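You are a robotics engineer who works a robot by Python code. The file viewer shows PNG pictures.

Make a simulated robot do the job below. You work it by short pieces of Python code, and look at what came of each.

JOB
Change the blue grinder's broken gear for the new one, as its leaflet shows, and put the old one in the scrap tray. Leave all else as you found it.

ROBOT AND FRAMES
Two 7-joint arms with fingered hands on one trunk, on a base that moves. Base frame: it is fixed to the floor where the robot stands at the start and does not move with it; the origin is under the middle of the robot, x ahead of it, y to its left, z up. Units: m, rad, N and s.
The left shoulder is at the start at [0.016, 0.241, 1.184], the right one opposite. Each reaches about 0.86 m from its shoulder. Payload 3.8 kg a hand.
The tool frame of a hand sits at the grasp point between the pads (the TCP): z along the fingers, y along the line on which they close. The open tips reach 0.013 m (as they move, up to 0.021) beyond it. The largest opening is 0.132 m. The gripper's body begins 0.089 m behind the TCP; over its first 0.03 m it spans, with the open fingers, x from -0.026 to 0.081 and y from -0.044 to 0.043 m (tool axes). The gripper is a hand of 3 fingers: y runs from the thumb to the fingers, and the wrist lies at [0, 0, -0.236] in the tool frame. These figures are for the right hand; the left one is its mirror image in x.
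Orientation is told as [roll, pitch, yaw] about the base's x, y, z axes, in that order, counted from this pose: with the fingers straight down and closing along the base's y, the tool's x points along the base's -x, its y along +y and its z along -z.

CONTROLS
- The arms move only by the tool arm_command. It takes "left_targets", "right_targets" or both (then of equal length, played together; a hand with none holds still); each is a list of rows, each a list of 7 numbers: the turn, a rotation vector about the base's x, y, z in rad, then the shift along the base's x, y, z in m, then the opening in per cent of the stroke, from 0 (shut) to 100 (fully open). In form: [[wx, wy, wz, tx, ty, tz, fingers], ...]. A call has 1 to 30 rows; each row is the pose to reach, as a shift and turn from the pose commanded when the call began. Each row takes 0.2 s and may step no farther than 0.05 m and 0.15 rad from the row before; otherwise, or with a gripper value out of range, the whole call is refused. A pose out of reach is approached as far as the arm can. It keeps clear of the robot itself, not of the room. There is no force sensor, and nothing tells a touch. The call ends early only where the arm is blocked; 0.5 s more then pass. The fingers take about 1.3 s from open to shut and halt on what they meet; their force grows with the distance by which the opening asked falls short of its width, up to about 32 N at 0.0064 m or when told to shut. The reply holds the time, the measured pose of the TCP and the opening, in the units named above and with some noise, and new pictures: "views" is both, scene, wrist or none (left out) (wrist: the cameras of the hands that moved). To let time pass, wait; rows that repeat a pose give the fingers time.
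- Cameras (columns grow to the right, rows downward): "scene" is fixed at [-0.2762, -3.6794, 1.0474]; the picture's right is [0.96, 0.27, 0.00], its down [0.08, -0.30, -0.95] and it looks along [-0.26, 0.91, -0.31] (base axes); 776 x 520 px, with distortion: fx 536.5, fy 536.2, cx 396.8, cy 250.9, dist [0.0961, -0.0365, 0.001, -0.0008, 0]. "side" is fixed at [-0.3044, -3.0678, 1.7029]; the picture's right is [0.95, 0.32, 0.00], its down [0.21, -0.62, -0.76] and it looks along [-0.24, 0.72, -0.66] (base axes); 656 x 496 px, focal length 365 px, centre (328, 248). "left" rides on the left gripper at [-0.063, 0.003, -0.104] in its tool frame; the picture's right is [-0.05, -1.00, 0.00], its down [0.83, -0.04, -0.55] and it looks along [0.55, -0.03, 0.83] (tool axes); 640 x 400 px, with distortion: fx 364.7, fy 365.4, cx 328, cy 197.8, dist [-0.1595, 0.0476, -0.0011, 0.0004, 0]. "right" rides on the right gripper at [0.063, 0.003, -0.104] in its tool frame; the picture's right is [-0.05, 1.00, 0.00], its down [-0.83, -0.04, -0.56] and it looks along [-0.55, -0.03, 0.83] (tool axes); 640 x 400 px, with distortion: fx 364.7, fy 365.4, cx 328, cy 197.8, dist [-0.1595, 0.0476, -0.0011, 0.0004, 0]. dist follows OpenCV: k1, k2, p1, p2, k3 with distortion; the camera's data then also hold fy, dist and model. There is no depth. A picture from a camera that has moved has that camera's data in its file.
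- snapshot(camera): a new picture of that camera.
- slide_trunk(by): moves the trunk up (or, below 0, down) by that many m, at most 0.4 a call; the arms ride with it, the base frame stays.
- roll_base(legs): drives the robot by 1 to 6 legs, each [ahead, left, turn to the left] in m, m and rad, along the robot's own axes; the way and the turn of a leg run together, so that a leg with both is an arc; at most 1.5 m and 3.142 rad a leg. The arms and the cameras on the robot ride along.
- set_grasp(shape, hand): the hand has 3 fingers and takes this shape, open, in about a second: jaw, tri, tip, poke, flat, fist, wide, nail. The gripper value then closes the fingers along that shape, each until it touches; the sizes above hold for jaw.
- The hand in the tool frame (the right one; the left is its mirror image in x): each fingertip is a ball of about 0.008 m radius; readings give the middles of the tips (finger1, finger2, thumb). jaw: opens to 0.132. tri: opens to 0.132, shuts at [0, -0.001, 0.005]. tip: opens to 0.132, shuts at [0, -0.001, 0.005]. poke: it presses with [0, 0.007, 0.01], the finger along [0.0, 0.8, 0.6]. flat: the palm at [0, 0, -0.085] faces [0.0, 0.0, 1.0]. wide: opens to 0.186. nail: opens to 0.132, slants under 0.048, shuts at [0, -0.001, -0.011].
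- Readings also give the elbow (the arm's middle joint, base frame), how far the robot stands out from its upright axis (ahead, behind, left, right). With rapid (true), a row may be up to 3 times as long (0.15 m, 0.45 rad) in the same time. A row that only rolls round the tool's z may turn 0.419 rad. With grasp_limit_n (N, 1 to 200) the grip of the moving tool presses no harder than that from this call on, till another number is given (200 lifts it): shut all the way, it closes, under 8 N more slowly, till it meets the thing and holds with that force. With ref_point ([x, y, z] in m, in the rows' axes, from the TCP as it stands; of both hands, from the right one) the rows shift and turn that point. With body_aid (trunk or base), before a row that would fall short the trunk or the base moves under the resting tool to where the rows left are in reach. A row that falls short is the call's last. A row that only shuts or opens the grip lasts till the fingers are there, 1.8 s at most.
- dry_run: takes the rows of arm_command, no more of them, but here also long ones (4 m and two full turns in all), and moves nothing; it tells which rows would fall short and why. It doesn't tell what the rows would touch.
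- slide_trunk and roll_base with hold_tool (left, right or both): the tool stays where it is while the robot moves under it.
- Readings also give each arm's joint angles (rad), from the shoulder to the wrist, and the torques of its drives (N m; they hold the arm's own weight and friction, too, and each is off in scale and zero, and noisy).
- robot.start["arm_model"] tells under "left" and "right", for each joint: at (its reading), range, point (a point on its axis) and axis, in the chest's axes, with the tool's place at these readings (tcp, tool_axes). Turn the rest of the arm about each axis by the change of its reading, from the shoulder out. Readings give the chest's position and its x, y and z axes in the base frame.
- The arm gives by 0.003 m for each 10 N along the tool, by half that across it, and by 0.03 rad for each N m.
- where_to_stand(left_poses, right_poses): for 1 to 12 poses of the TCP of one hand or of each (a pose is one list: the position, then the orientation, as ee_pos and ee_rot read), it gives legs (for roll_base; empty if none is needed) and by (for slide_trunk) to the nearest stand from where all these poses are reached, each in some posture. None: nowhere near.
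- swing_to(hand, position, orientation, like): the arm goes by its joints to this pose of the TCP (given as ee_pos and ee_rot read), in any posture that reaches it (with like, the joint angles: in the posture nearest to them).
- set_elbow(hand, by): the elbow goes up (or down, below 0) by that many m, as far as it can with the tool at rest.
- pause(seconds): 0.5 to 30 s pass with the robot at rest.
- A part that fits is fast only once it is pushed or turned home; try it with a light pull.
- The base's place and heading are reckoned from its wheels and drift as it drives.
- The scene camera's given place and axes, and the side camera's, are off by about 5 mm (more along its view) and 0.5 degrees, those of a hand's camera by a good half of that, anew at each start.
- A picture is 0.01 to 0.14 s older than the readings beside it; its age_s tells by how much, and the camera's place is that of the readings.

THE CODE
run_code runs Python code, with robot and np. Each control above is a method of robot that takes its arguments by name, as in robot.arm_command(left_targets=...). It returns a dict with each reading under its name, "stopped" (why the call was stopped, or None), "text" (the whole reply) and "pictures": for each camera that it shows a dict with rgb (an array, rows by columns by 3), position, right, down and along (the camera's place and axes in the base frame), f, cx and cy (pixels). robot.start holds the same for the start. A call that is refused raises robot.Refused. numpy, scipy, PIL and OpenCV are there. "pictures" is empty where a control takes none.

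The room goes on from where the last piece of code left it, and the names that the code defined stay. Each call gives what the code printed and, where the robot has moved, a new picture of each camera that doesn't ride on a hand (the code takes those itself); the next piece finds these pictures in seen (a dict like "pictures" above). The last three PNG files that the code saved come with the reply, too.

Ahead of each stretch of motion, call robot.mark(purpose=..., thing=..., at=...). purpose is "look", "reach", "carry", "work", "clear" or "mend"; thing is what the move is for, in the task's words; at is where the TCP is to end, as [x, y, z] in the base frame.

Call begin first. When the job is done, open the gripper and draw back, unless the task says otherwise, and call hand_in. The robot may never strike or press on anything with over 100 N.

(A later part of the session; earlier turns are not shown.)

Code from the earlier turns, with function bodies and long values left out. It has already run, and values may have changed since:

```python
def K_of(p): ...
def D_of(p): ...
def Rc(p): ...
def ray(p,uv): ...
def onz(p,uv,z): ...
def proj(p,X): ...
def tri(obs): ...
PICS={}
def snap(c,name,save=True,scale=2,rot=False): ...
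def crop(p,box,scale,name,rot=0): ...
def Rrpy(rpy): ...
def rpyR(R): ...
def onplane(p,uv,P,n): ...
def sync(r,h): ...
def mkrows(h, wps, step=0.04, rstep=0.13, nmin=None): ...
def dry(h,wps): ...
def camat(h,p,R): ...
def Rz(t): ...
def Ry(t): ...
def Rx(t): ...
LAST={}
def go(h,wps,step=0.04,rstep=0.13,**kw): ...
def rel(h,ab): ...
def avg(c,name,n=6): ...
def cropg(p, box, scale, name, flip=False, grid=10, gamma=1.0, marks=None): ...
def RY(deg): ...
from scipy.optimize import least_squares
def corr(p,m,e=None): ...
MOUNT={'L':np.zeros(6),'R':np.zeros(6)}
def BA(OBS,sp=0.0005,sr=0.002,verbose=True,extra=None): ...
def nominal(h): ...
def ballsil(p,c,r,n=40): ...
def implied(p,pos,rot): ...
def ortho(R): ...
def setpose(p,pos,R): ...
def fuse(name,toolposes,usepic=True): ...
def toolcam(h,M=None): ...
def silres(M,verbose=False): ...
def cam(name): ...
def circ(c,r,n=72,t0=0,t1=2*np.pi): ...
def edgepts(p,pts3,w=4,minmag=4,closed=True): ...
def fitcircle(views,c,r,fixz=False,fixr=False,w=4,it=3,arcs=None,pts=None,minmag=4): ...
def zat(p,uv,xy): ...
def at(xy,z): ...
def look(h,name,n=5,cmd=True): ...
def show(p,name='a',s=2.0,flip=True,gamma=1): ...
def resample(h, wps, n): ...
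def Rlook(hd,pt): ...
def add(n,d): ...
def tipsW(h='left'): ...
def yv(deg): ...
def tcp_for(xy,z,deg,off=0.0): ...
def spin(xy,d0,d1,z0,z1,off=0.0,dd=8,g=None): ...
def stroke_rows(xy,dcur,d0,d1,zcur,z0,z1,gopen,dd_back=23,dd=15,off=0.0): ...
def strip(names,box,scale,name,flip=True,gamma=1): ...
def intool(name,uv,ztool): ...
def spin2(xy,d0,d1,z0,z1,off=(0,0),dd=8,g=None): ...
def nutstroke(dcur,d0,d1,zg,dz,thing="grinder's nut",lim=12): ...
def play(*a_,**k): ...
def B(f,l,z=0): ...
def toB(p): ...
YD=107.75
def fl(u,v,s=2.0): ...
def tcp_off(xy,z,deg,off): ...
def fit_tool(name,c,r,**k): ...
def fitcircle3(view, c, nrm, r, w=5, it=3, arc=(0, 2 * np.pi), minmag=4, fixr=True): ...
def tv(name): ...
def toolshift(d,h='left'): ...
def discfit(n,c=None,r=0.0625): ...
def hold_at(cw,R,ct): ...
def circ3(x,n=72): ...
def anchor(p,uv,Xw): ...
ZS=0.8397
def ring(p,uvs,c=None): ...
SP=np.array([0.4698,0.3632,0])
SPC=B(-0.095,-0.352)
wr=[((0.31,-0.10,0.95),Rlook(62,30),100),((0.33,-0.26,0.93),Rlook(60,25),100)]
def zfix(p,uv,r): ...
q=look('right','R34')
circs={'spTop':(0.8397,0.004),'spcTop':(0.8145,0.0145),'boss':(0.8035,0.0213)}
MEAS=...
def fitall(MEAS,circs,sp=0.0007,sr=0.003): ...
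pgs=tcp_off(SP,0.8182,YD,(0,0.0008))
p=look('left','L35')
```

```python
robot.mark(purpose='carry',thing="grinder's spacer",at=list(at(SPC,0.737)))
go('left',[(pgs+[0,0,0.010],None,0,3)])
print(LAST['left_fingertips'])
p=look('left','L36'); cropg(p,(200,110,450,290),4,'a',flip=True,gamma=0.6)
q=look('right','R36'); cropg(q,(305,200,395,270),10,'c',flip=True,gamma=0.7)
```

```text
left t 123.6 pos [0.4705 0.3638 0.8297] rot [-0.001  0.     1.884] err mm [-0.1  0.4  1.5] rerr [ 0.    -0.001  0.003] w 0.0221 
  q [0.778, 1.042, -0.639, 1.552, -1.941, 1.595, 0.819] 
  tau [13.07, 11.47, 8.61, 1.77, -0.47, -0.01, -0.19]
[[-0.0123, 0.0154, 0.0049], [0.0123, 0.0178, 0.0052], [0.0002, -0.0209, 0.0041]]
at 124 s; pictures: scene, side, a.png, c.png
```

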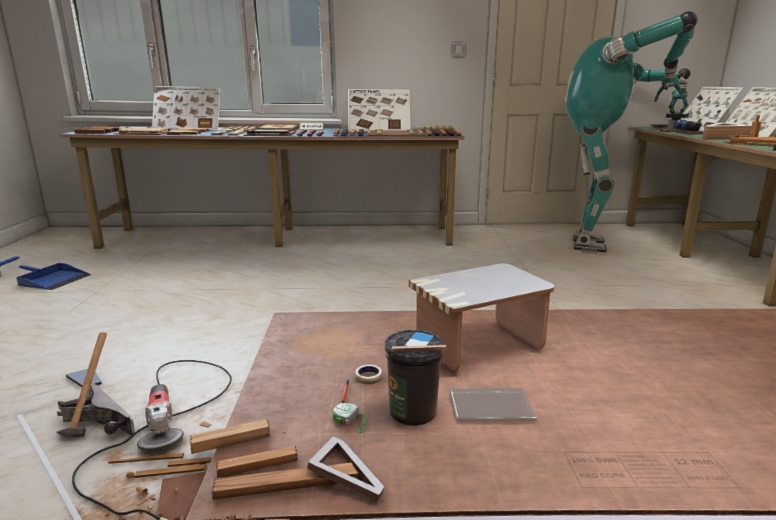

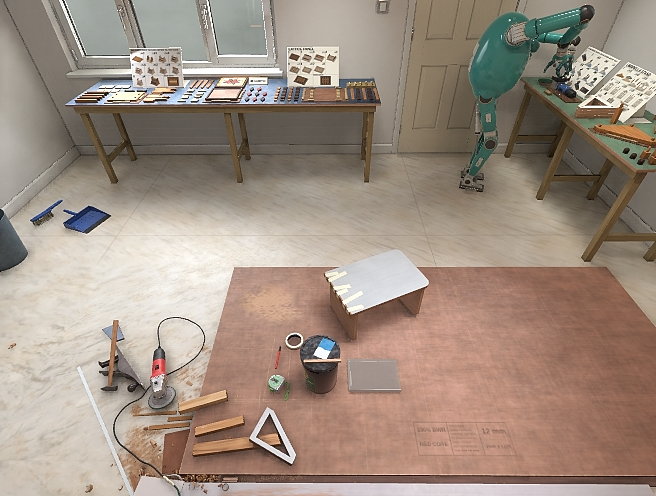

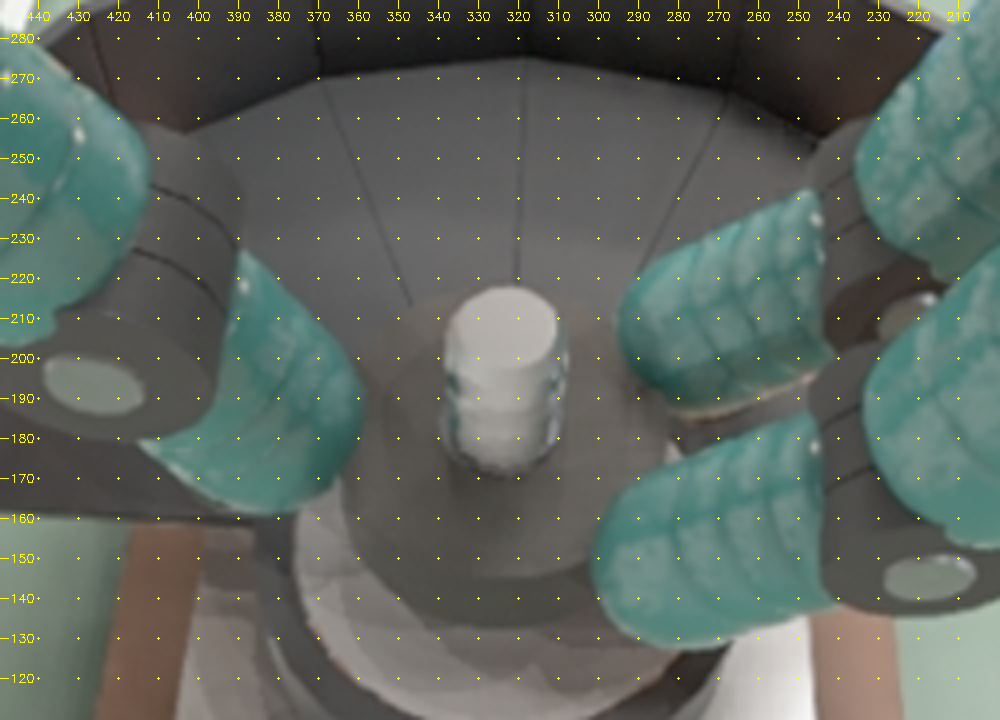

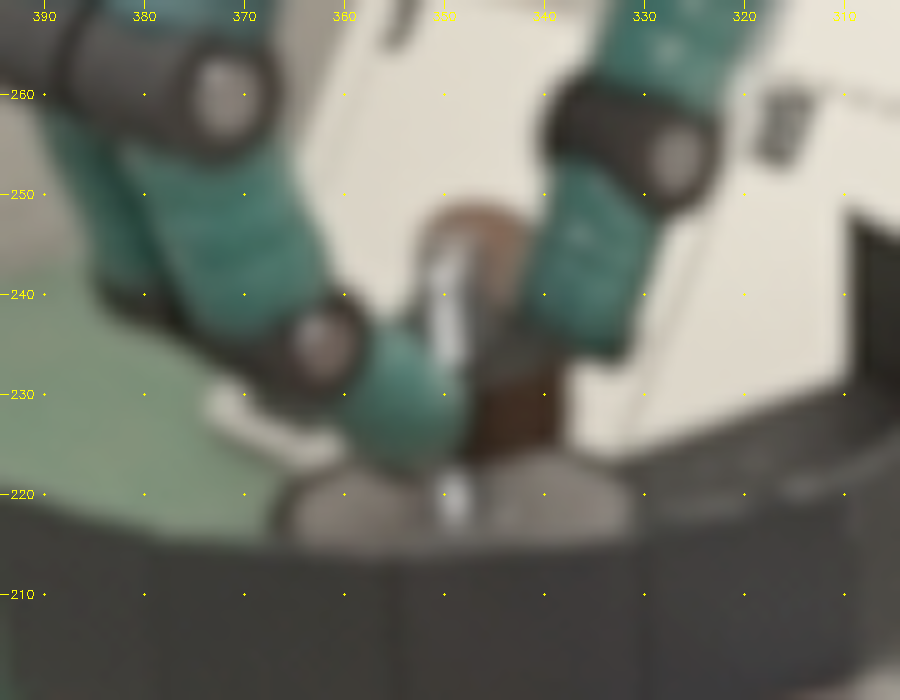

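```python
go('left',[(pgs+[0,0,0.042],None,0,4)],quiet=True); print(LAST['left_fingertips'])
wl=[(B(-0.005,-0.01,0.878),None,0,1),(B(-0.06,-0.12,0.875),RY(YD),0),(B(-0.095,-0.30,0.83),None,0),(at(SPC,0.77),None,0)]
al=mkrows('left',wl); ar=resample('right',wr,8)
play(left=al,right=ar)
print(LAST['left_fingertips'])
p=look('left','L37'); show(p,'a',gamma=0.7); q=look('right','R37'); show(q,'b')
```

```text
[[-0.0122, 0.0151, 0.0052], [0.0121, 0.0174, 0.0052], [0.0002, -0.0209, 0.0041]]
left t 129.9 pos [ 0.4886 -0.0011  0.7715] rot [ 0.    -0.004  1.881] err mm [ 2.  -0.1  1.5] rerr [0.004 0.001 0.   ] w 0.0212 
  q [1.155, 0.244, -0.997, 1.129, -2.164, 1.555, 1.297] 
  tau [14.95, 3.25, 6.01, 4.26, -0.02, -0.05, -0.12]
right t 129.9 pos [ 0.3324 -0.261   0.9308] rot [ 0.001 -0.435  1.046] err mm [ 2.4 -1.   0.8] rerr [-0.001  0.001 -0.001] w 0.1319 
  q [0.23, 1.014, 0.052, 2.342, 1.361, -1.637, -1.813] 
  tau [6.09, 8.67, 4.36, 1.36, 0.07, 0.38, -0.03]
[[-0.0122, 0.0155, 0.0052], [0.0121, 0.0174, 0.0052], [0.0002, -0.0209, 0.0041]]
at 130 s; pictures: scene, side, a.png, b.png
```

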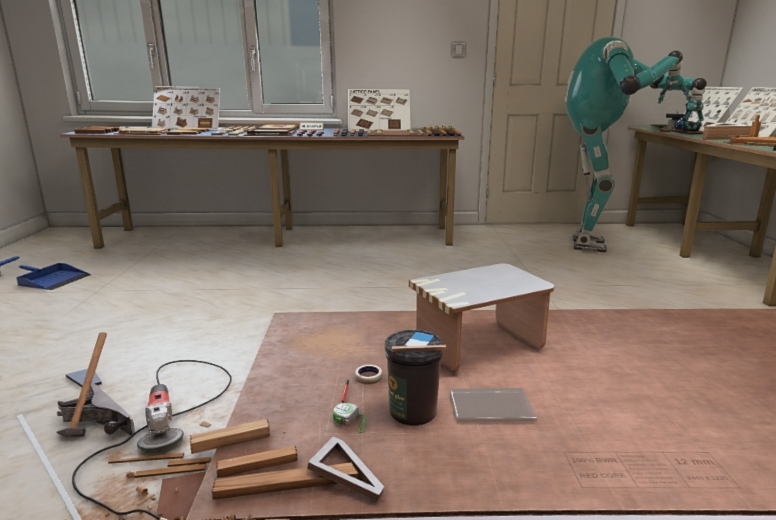

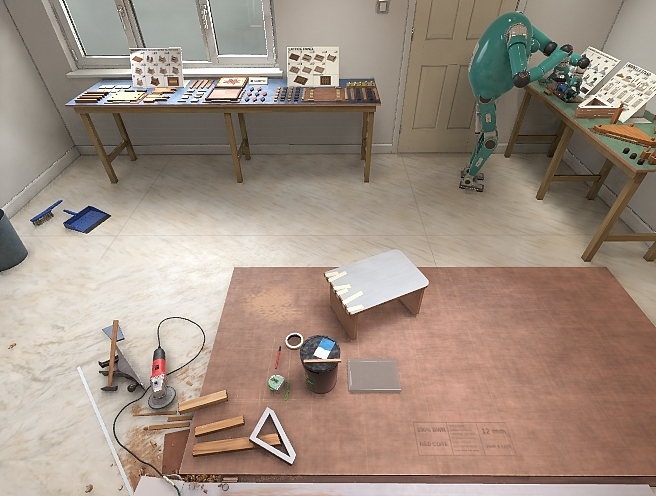

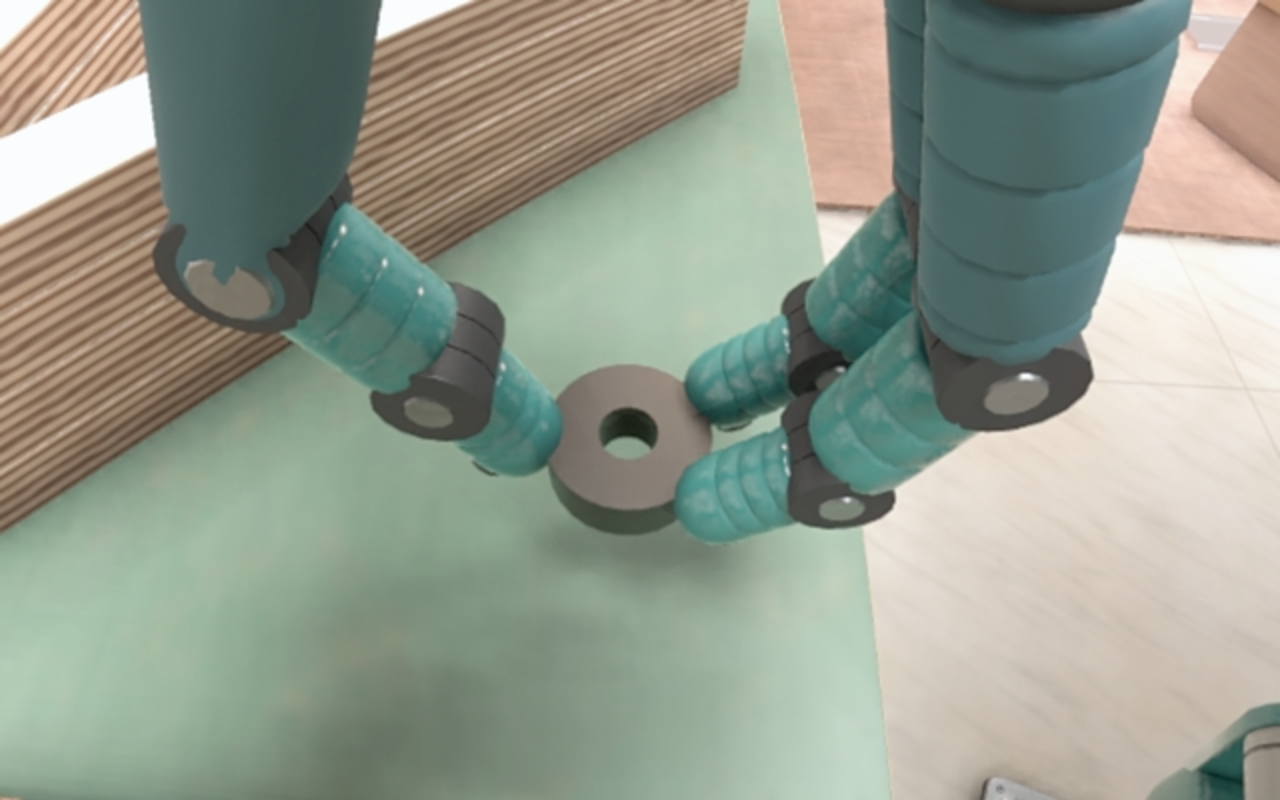

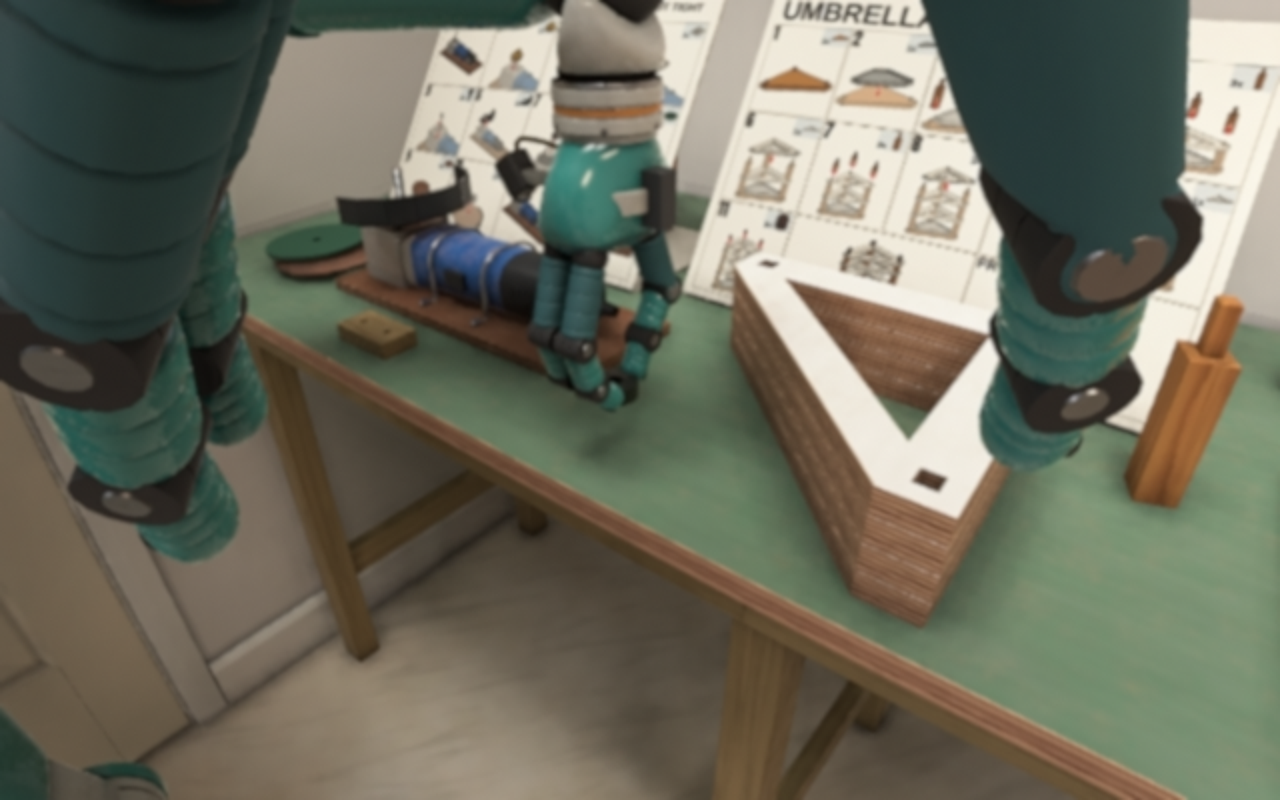

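```python
SPC=B(-0.104,-0.352)
go('left',[(at(SPC,0.745),None,0,1),(at(SPC,0.7368),None,0,2)])
robot.mark(purpose='clear',thing="grinder's spacer",at=list(at(SPC,0.79)))
go('left',[(None,None,30,1)],quiet=True)
YG=197.75
RG=RY(YG)@Rx(-0.13)
pgg=B(0,-0.0196,0.8090)
robot.mark(purpose='reach',thing="grinder's guard",at=list(pgg))
go('left',[(at(SPC,0.775),None,45,1),(B(-0.10,-0.32,0.83),RY(120),60,2),(B(-0.06,-0.17,0.885),RY(160),82),(B(0,-0.03,0.875),RG,82),(B(0,-0.0196,0.85),RG,82,1)],rstep=0.145)
p=look('left','L38'); show(p,'a',gamma=0.7); q=look('right','R38'); show(q,'b')
```

```text
left t 131.0 pos [ 0.4789 -0.0038  0.7376] rot [-0.002  0.001  1.884] err mm [ 0.8 -0.1  0.8] rerr [-0.    -0.002  0.003] w 0.0212 
  q [1.112, 0.222, -1.031, 1.1, -2.194, 1.492, 1.299] 
  tau [14.61, 2.13, 5.79, 4.49, 0.04, 0.01, -0.17]
left t 135.4 pos [0.4752 0.3423 0.8515] rot [ 0.135  0.001 -2.832] err mm [-0.6 -2.2  1.5] rerr [-0.004 -0.002 -0.   ] w 0.1062 
  q [0.796, 1.1, -0.639, 1.587, -1.798, 1.508, 2.395] 
  tau [11.28, 11.85, 7.89, 2.47, 0.06, -0.09, -0.15]
at 135 s; pictures: scene, side, a.png, b.png
```

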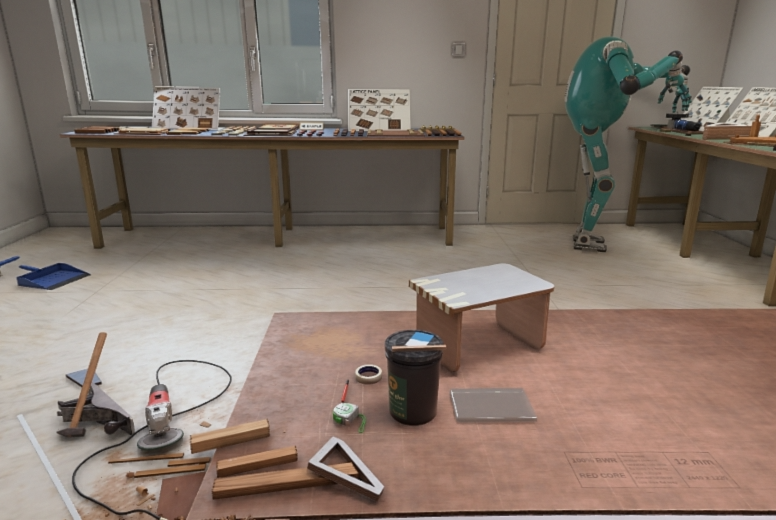

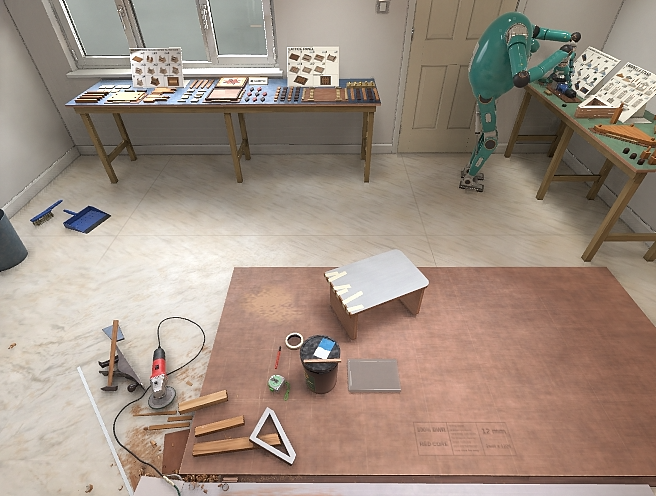

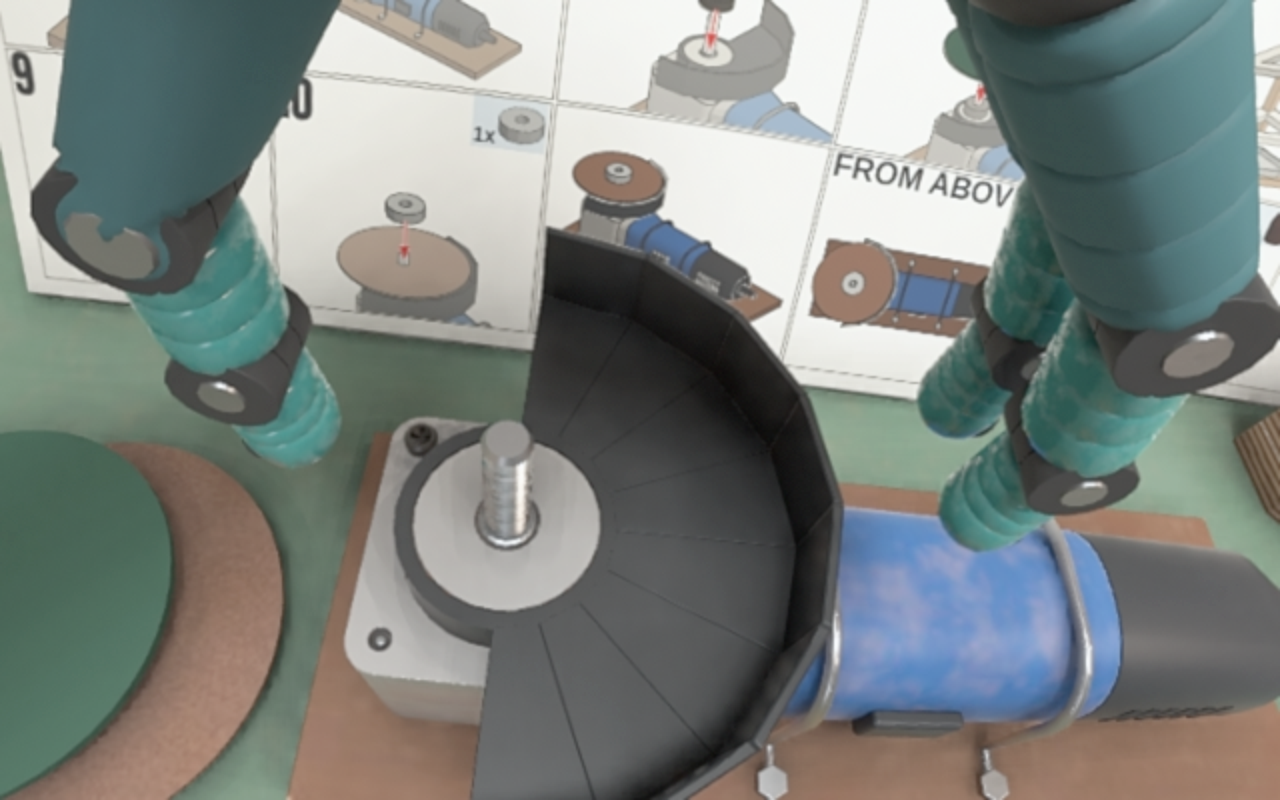

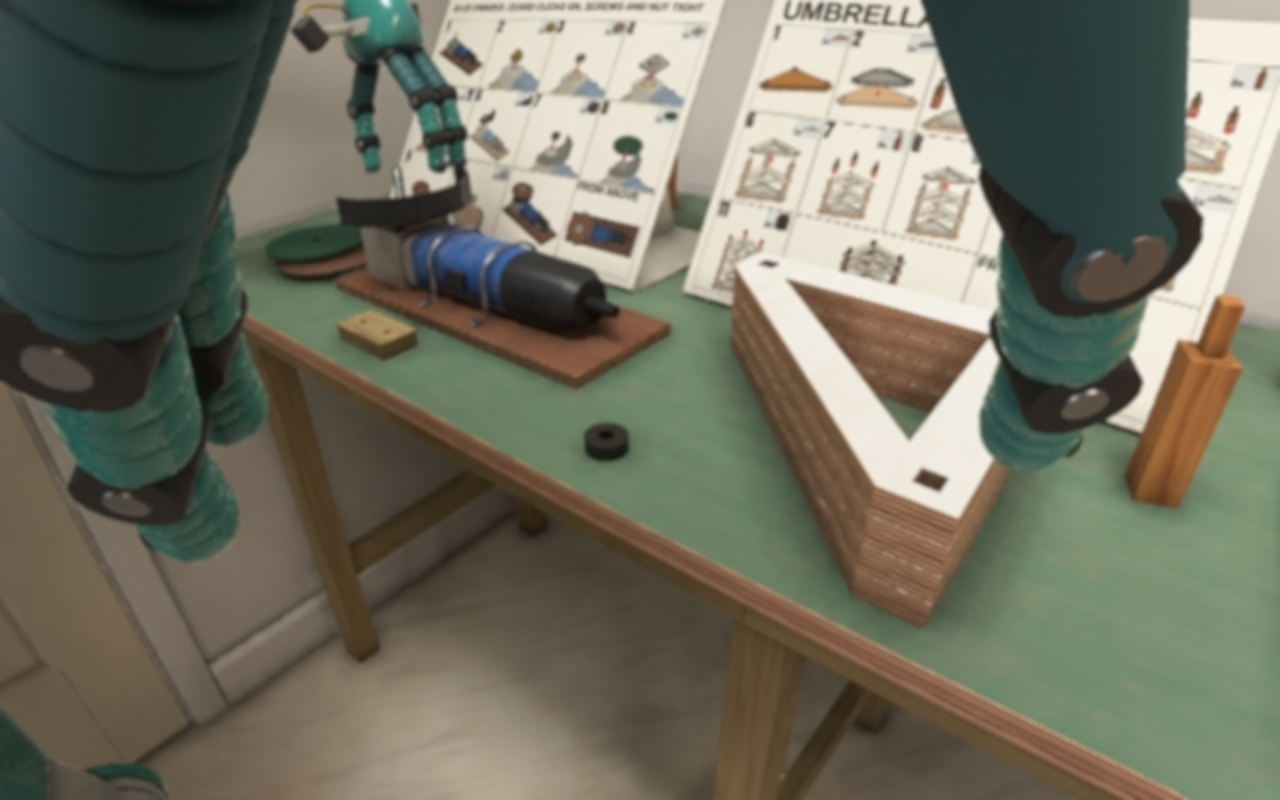

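```python
q=look('right','R38',16)
cropg(q,(270,240,350,350),12,'a',flip=True,gamma=0.7)
print(toB(onz(q,fl(672,208),0.721)),toB(onz(q,fl(690,195),0.721)),toB(onz(q,fl(690,228),0.721)), toB(q['position']))
S2=avg('side','S2',10);C2=avg('scene','C2',10)
crop(S2,(570,40,640,110),14,'b'); crop(C2,(690,80,760,140),14,'c')
```

```text
[ 0.365 -0.065  0.721] [ 0.4312 -0.0477  0.721 ] [ 0.3098 -0.1324  0.721 ] [-0.3982 -0.6194  0.9986]
at 135 s; pictures: a.png, b.png, c.png
```

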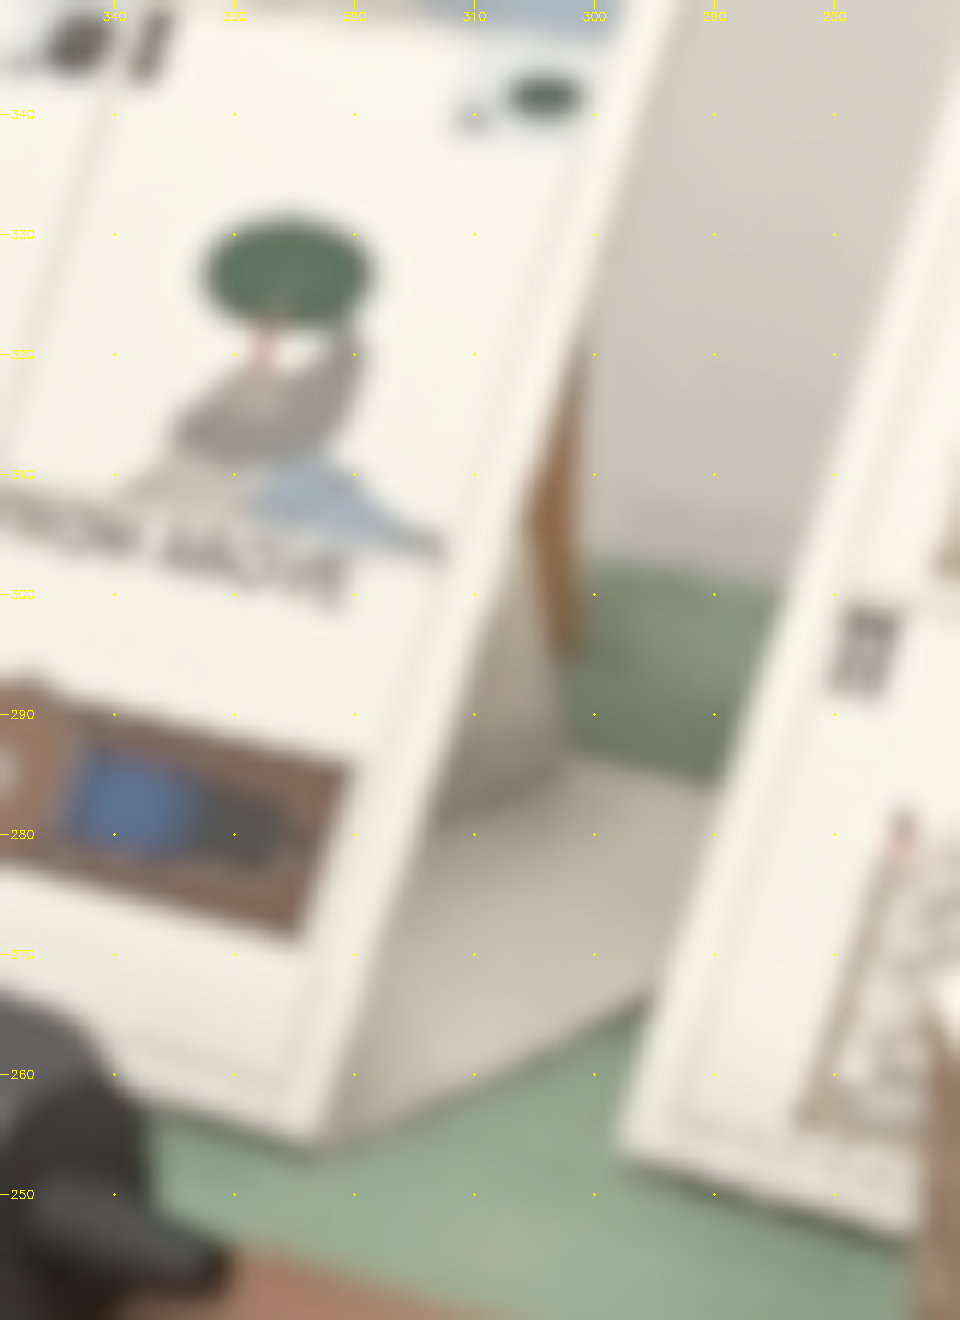

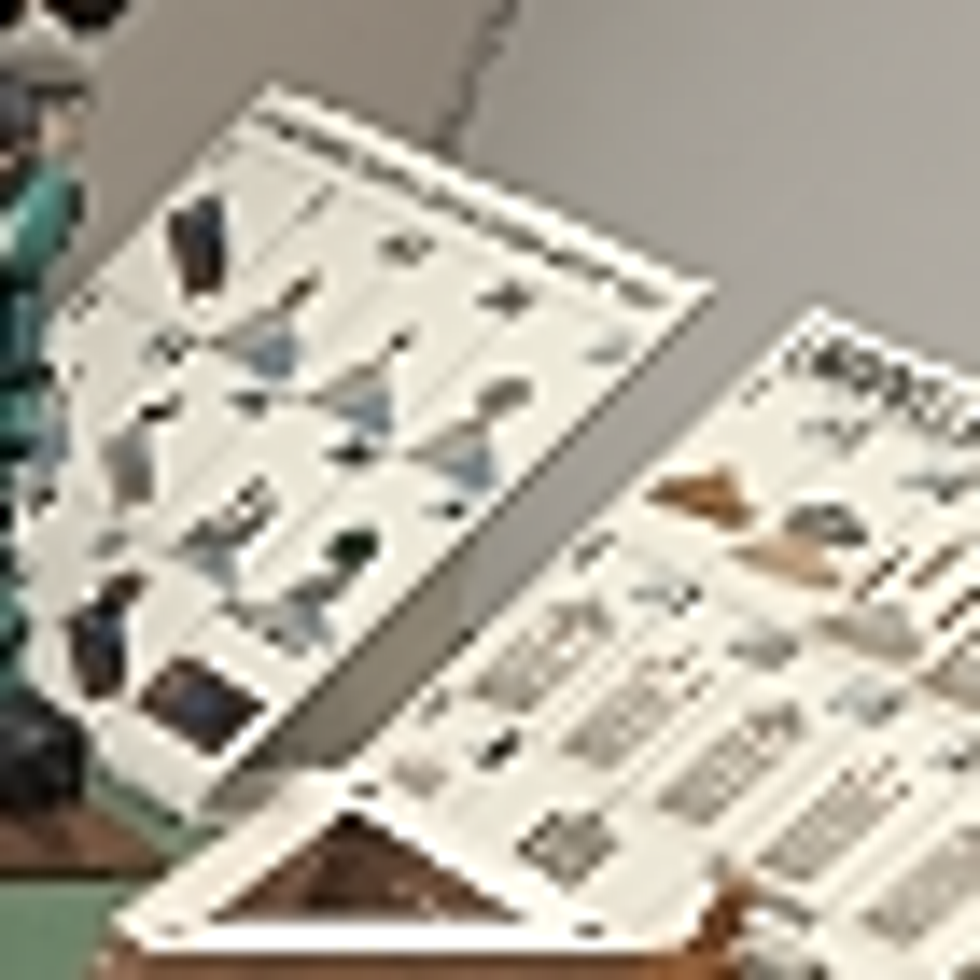

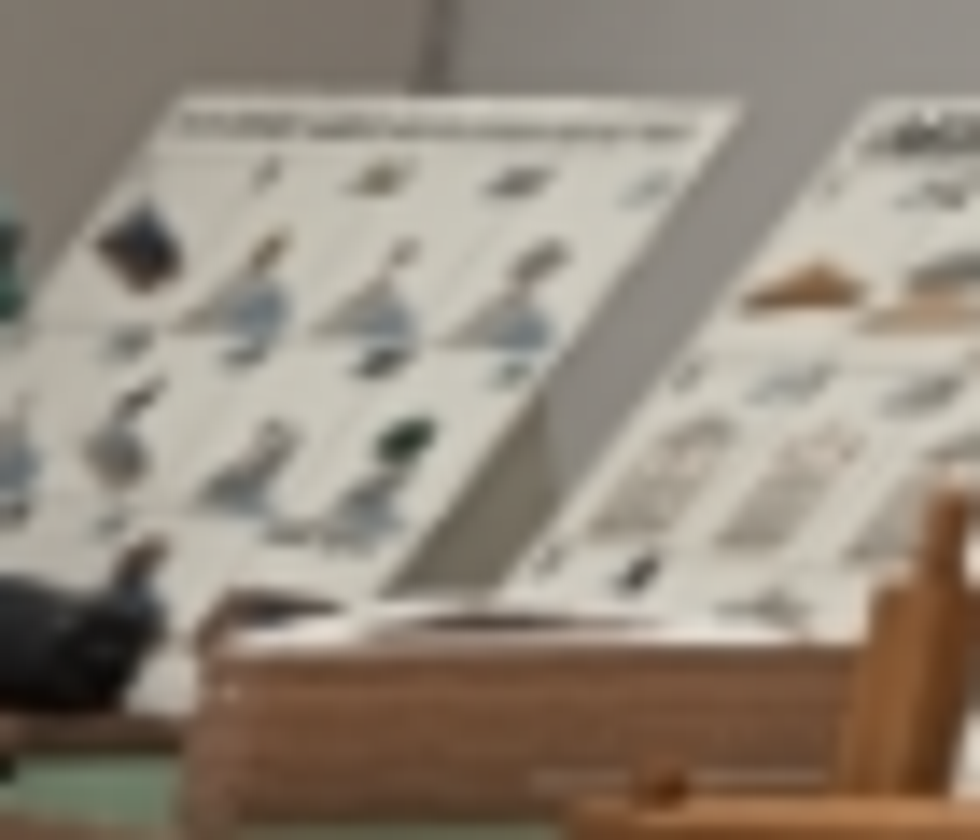

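```python
p=cam('L38'); print(toB(onz(p,fl(507,441),ZS)))
go('left',[(B(0,-0.0190,0.825),RG,84,1),(B(0,-0.0190,0.8088),RG,84,2)]); print([toB(t) for t in tipsW()])
go('left',[(None,None,0,1),(None,None,0,2)],grasp_limit_n=20); print(LAST['left_fingertips'],[toB(t) for t in tipsW()])
p=look('left','L39'); show(p,'a',gamma=0.7)
```

```text
[-0.0009  0.0004  0.8397]
left t 136.3 pos [0.4746 0.344  0.8097] rot [ 0.132  0.001 -2.831] err mm [-1.  -1.1  0.9] rerr [-0.002 -0.002  0.001] w 0.1099 
  q [0.754, 1.056, -0.672, 1.534, -1.848, 1.436, 2.36] 
  tau [12.25, 10.86, 7.79, 2.2, 0.1, -0.16, -0.17]
[array([-0.0115, -0.0823,  0.8124]), array([ 0.0115, -0.0827,  0.8128]), array([0.    , 0.0438, 0.7962])]
left t 138.4 pos [0.4746 0.3433 0.8086] rot [ 0.131  0.001 -2.83 ] err mm [-1.  -1.8 -0.2] rerr [-0.001 -0.001  0.002] w 0.0884 
  q [0.754, 1.056, -0.674, 1.536, -1.85, 1.436, 2.367] 
  tau [11.7, 12.24, 7.8, 1.63, -0.43, 0.2, -0.27]
[[-0.0118, 0.0517, 0.0049], [0.0115, 0.0529, 0.0056], [0.0001, -0.0529, 0.0048]] [array([-0.0118, -0.0709,  0.8106]), array([ 0.0115, -0.0722,  0.8101]), array([0.0001, 0.0328, 0.7972])]
at 138 s; pictures: scene, side, a.png
```

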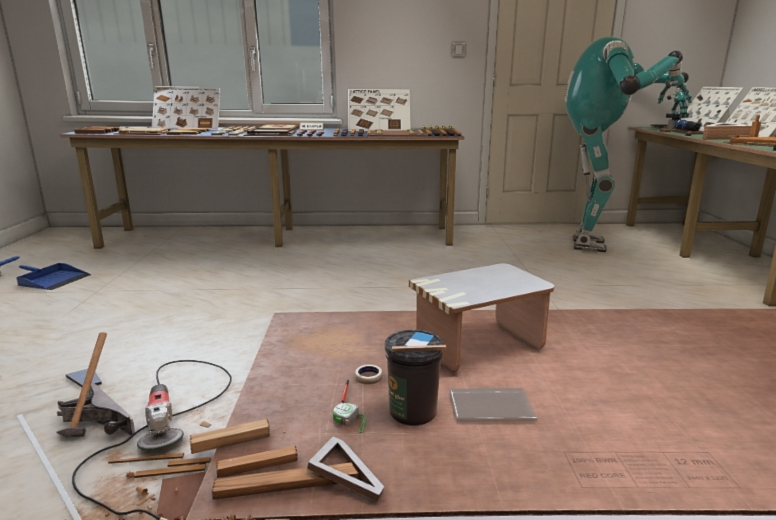

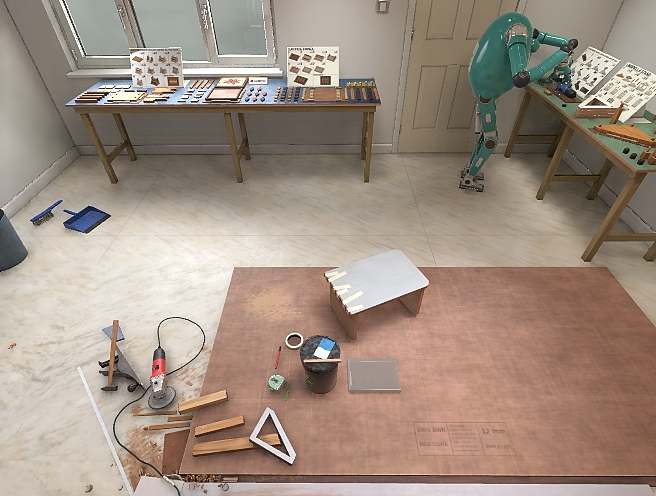

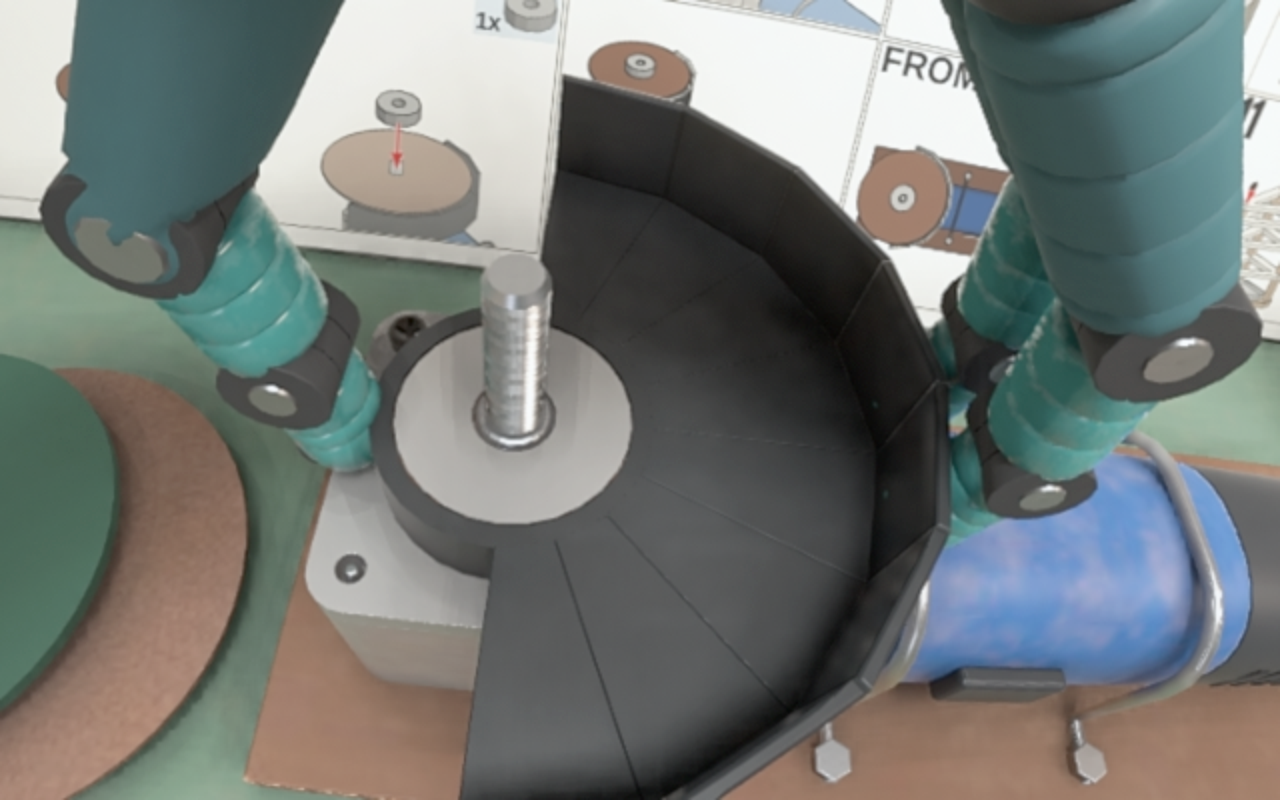

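```python
robot.mark(purpose='work',thing="grinder's guard",at=list(B(0,-0.02,0.82)))
go('left',[(B(0,-0.0200,0.8188),RG,0,5)]); print(LAST['left_fingertips'])
p=look('left','L40'); show(p,'a',gamma=0.7)
```

```text
left t 139.7 pos [0.4757 0.345  0.8182] rot [ 0.133 -0.001 -2.83 ] err mm [-0.2  0.8 -0.6] rerr [-0.003  0.     0.002] w 0.088 
  q [0.764, 1.065, -0.665, 1.541, -1.836, 1.452, 2.365] 
  tau [13.23, 13.43, 9.96, 1.98, -0.42, -0.13, -0.24]
[[-0.0118, 0.0517, 0.0049], [0.0115, 0.0529, 0.0056], [0.0001, -0.0529, 0.0048]]
at 140 s; pictures: scene, side, a.png
```

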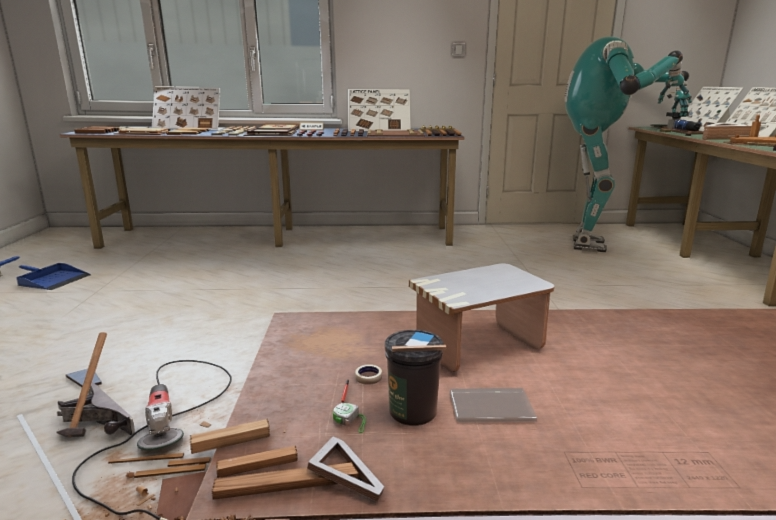

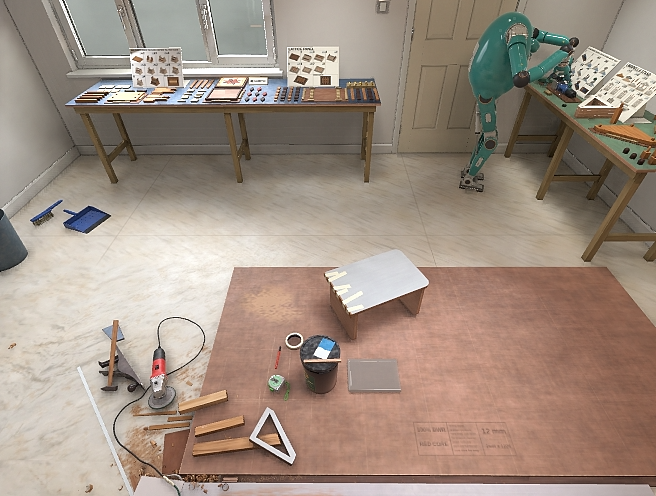

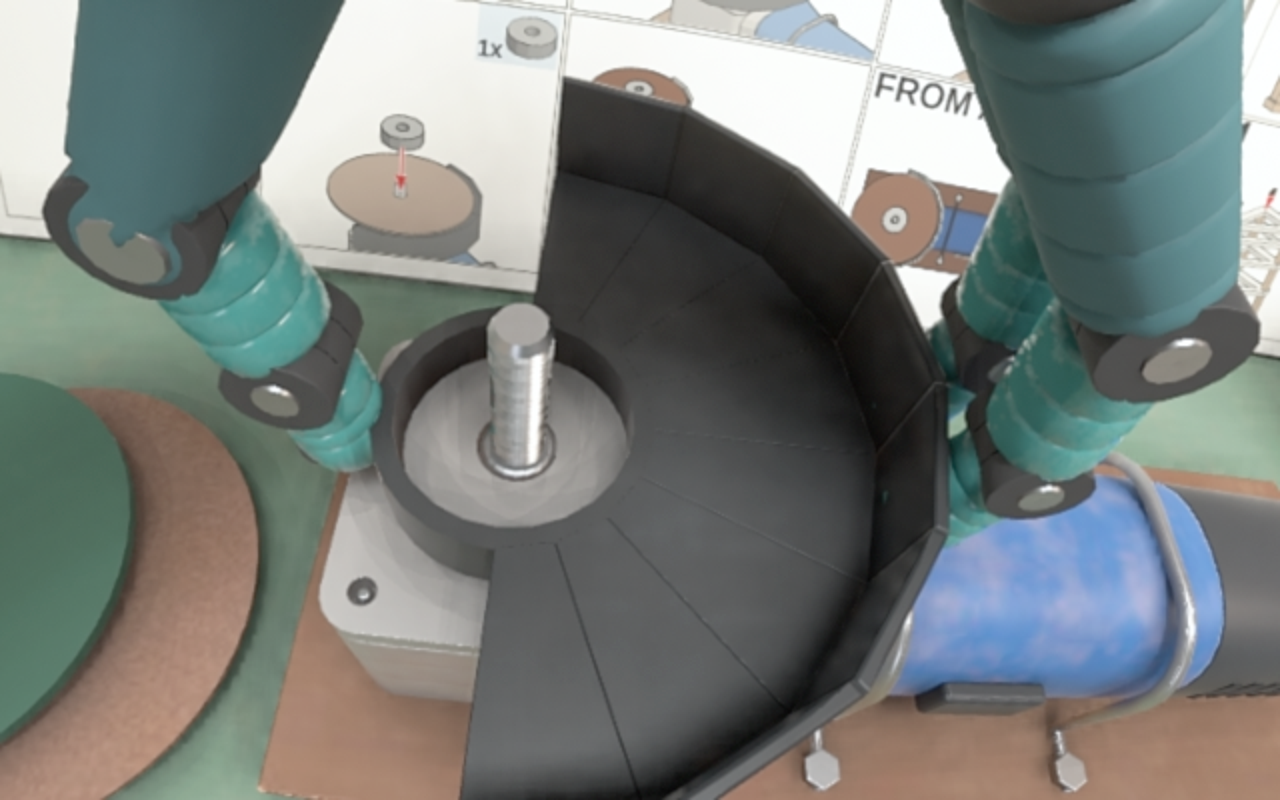

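```python
YG2=YG-13; RG2=RY(YG2)@Rx(-0.13)
GP=B(-0.0976,-0.323)
robot.mark(purpose='carry',thing="grinder's guard",at=list(at(GP,0.742)))
go('left',[(B(0,-0.0200,0.83),RG,0,1),(B(0,-0.0200,0.873),RG,0,2),(B(-0.01,-0.04,0.882),RG,0,1),(B(-0.08,-0.22,0.865),RG2,0),(at(GP,0.81),RG2,0),(at(GP,0.762),RG2,0)])
print(LAST['left_fingertips'],[toB(t) for t in tipsW()])
p=look('left','L41'); show(p,'a',gamma=0.7); q=look('right','R41'); cropg(q,(250,110,470,330),5,'b',flip=True,gamma=0.7)
```

```text
left t 143.0 pos [0.4744 0.0262 0.7617] rot [ 0.131 -0.003 -3.057] err mm [-0.9  0.4 -0.3] rerr [-0.001  0.003  0.002] w 0.0879 
  q [1.047, 0.41, -0.991, 1.34, -2.1, 1.445, 2.649] 
  tau [14.78, 4.1, 7.52, 4.36, 0.13, -0.15, -0.15]
[[-0.0118, 0.0516, 0.0063], [0.0122, 0.0525, 0.0062], [0.0001, -0.0529, 0.0048]] [array([-0.1208, -0.371 ,  0.7624]), array([-0.0976, -0.3773,  0.7627]), array([-0.0858, -0.2725,  0.7504])]
at 143 s; pictures: scene, side, a.png, b.png
```

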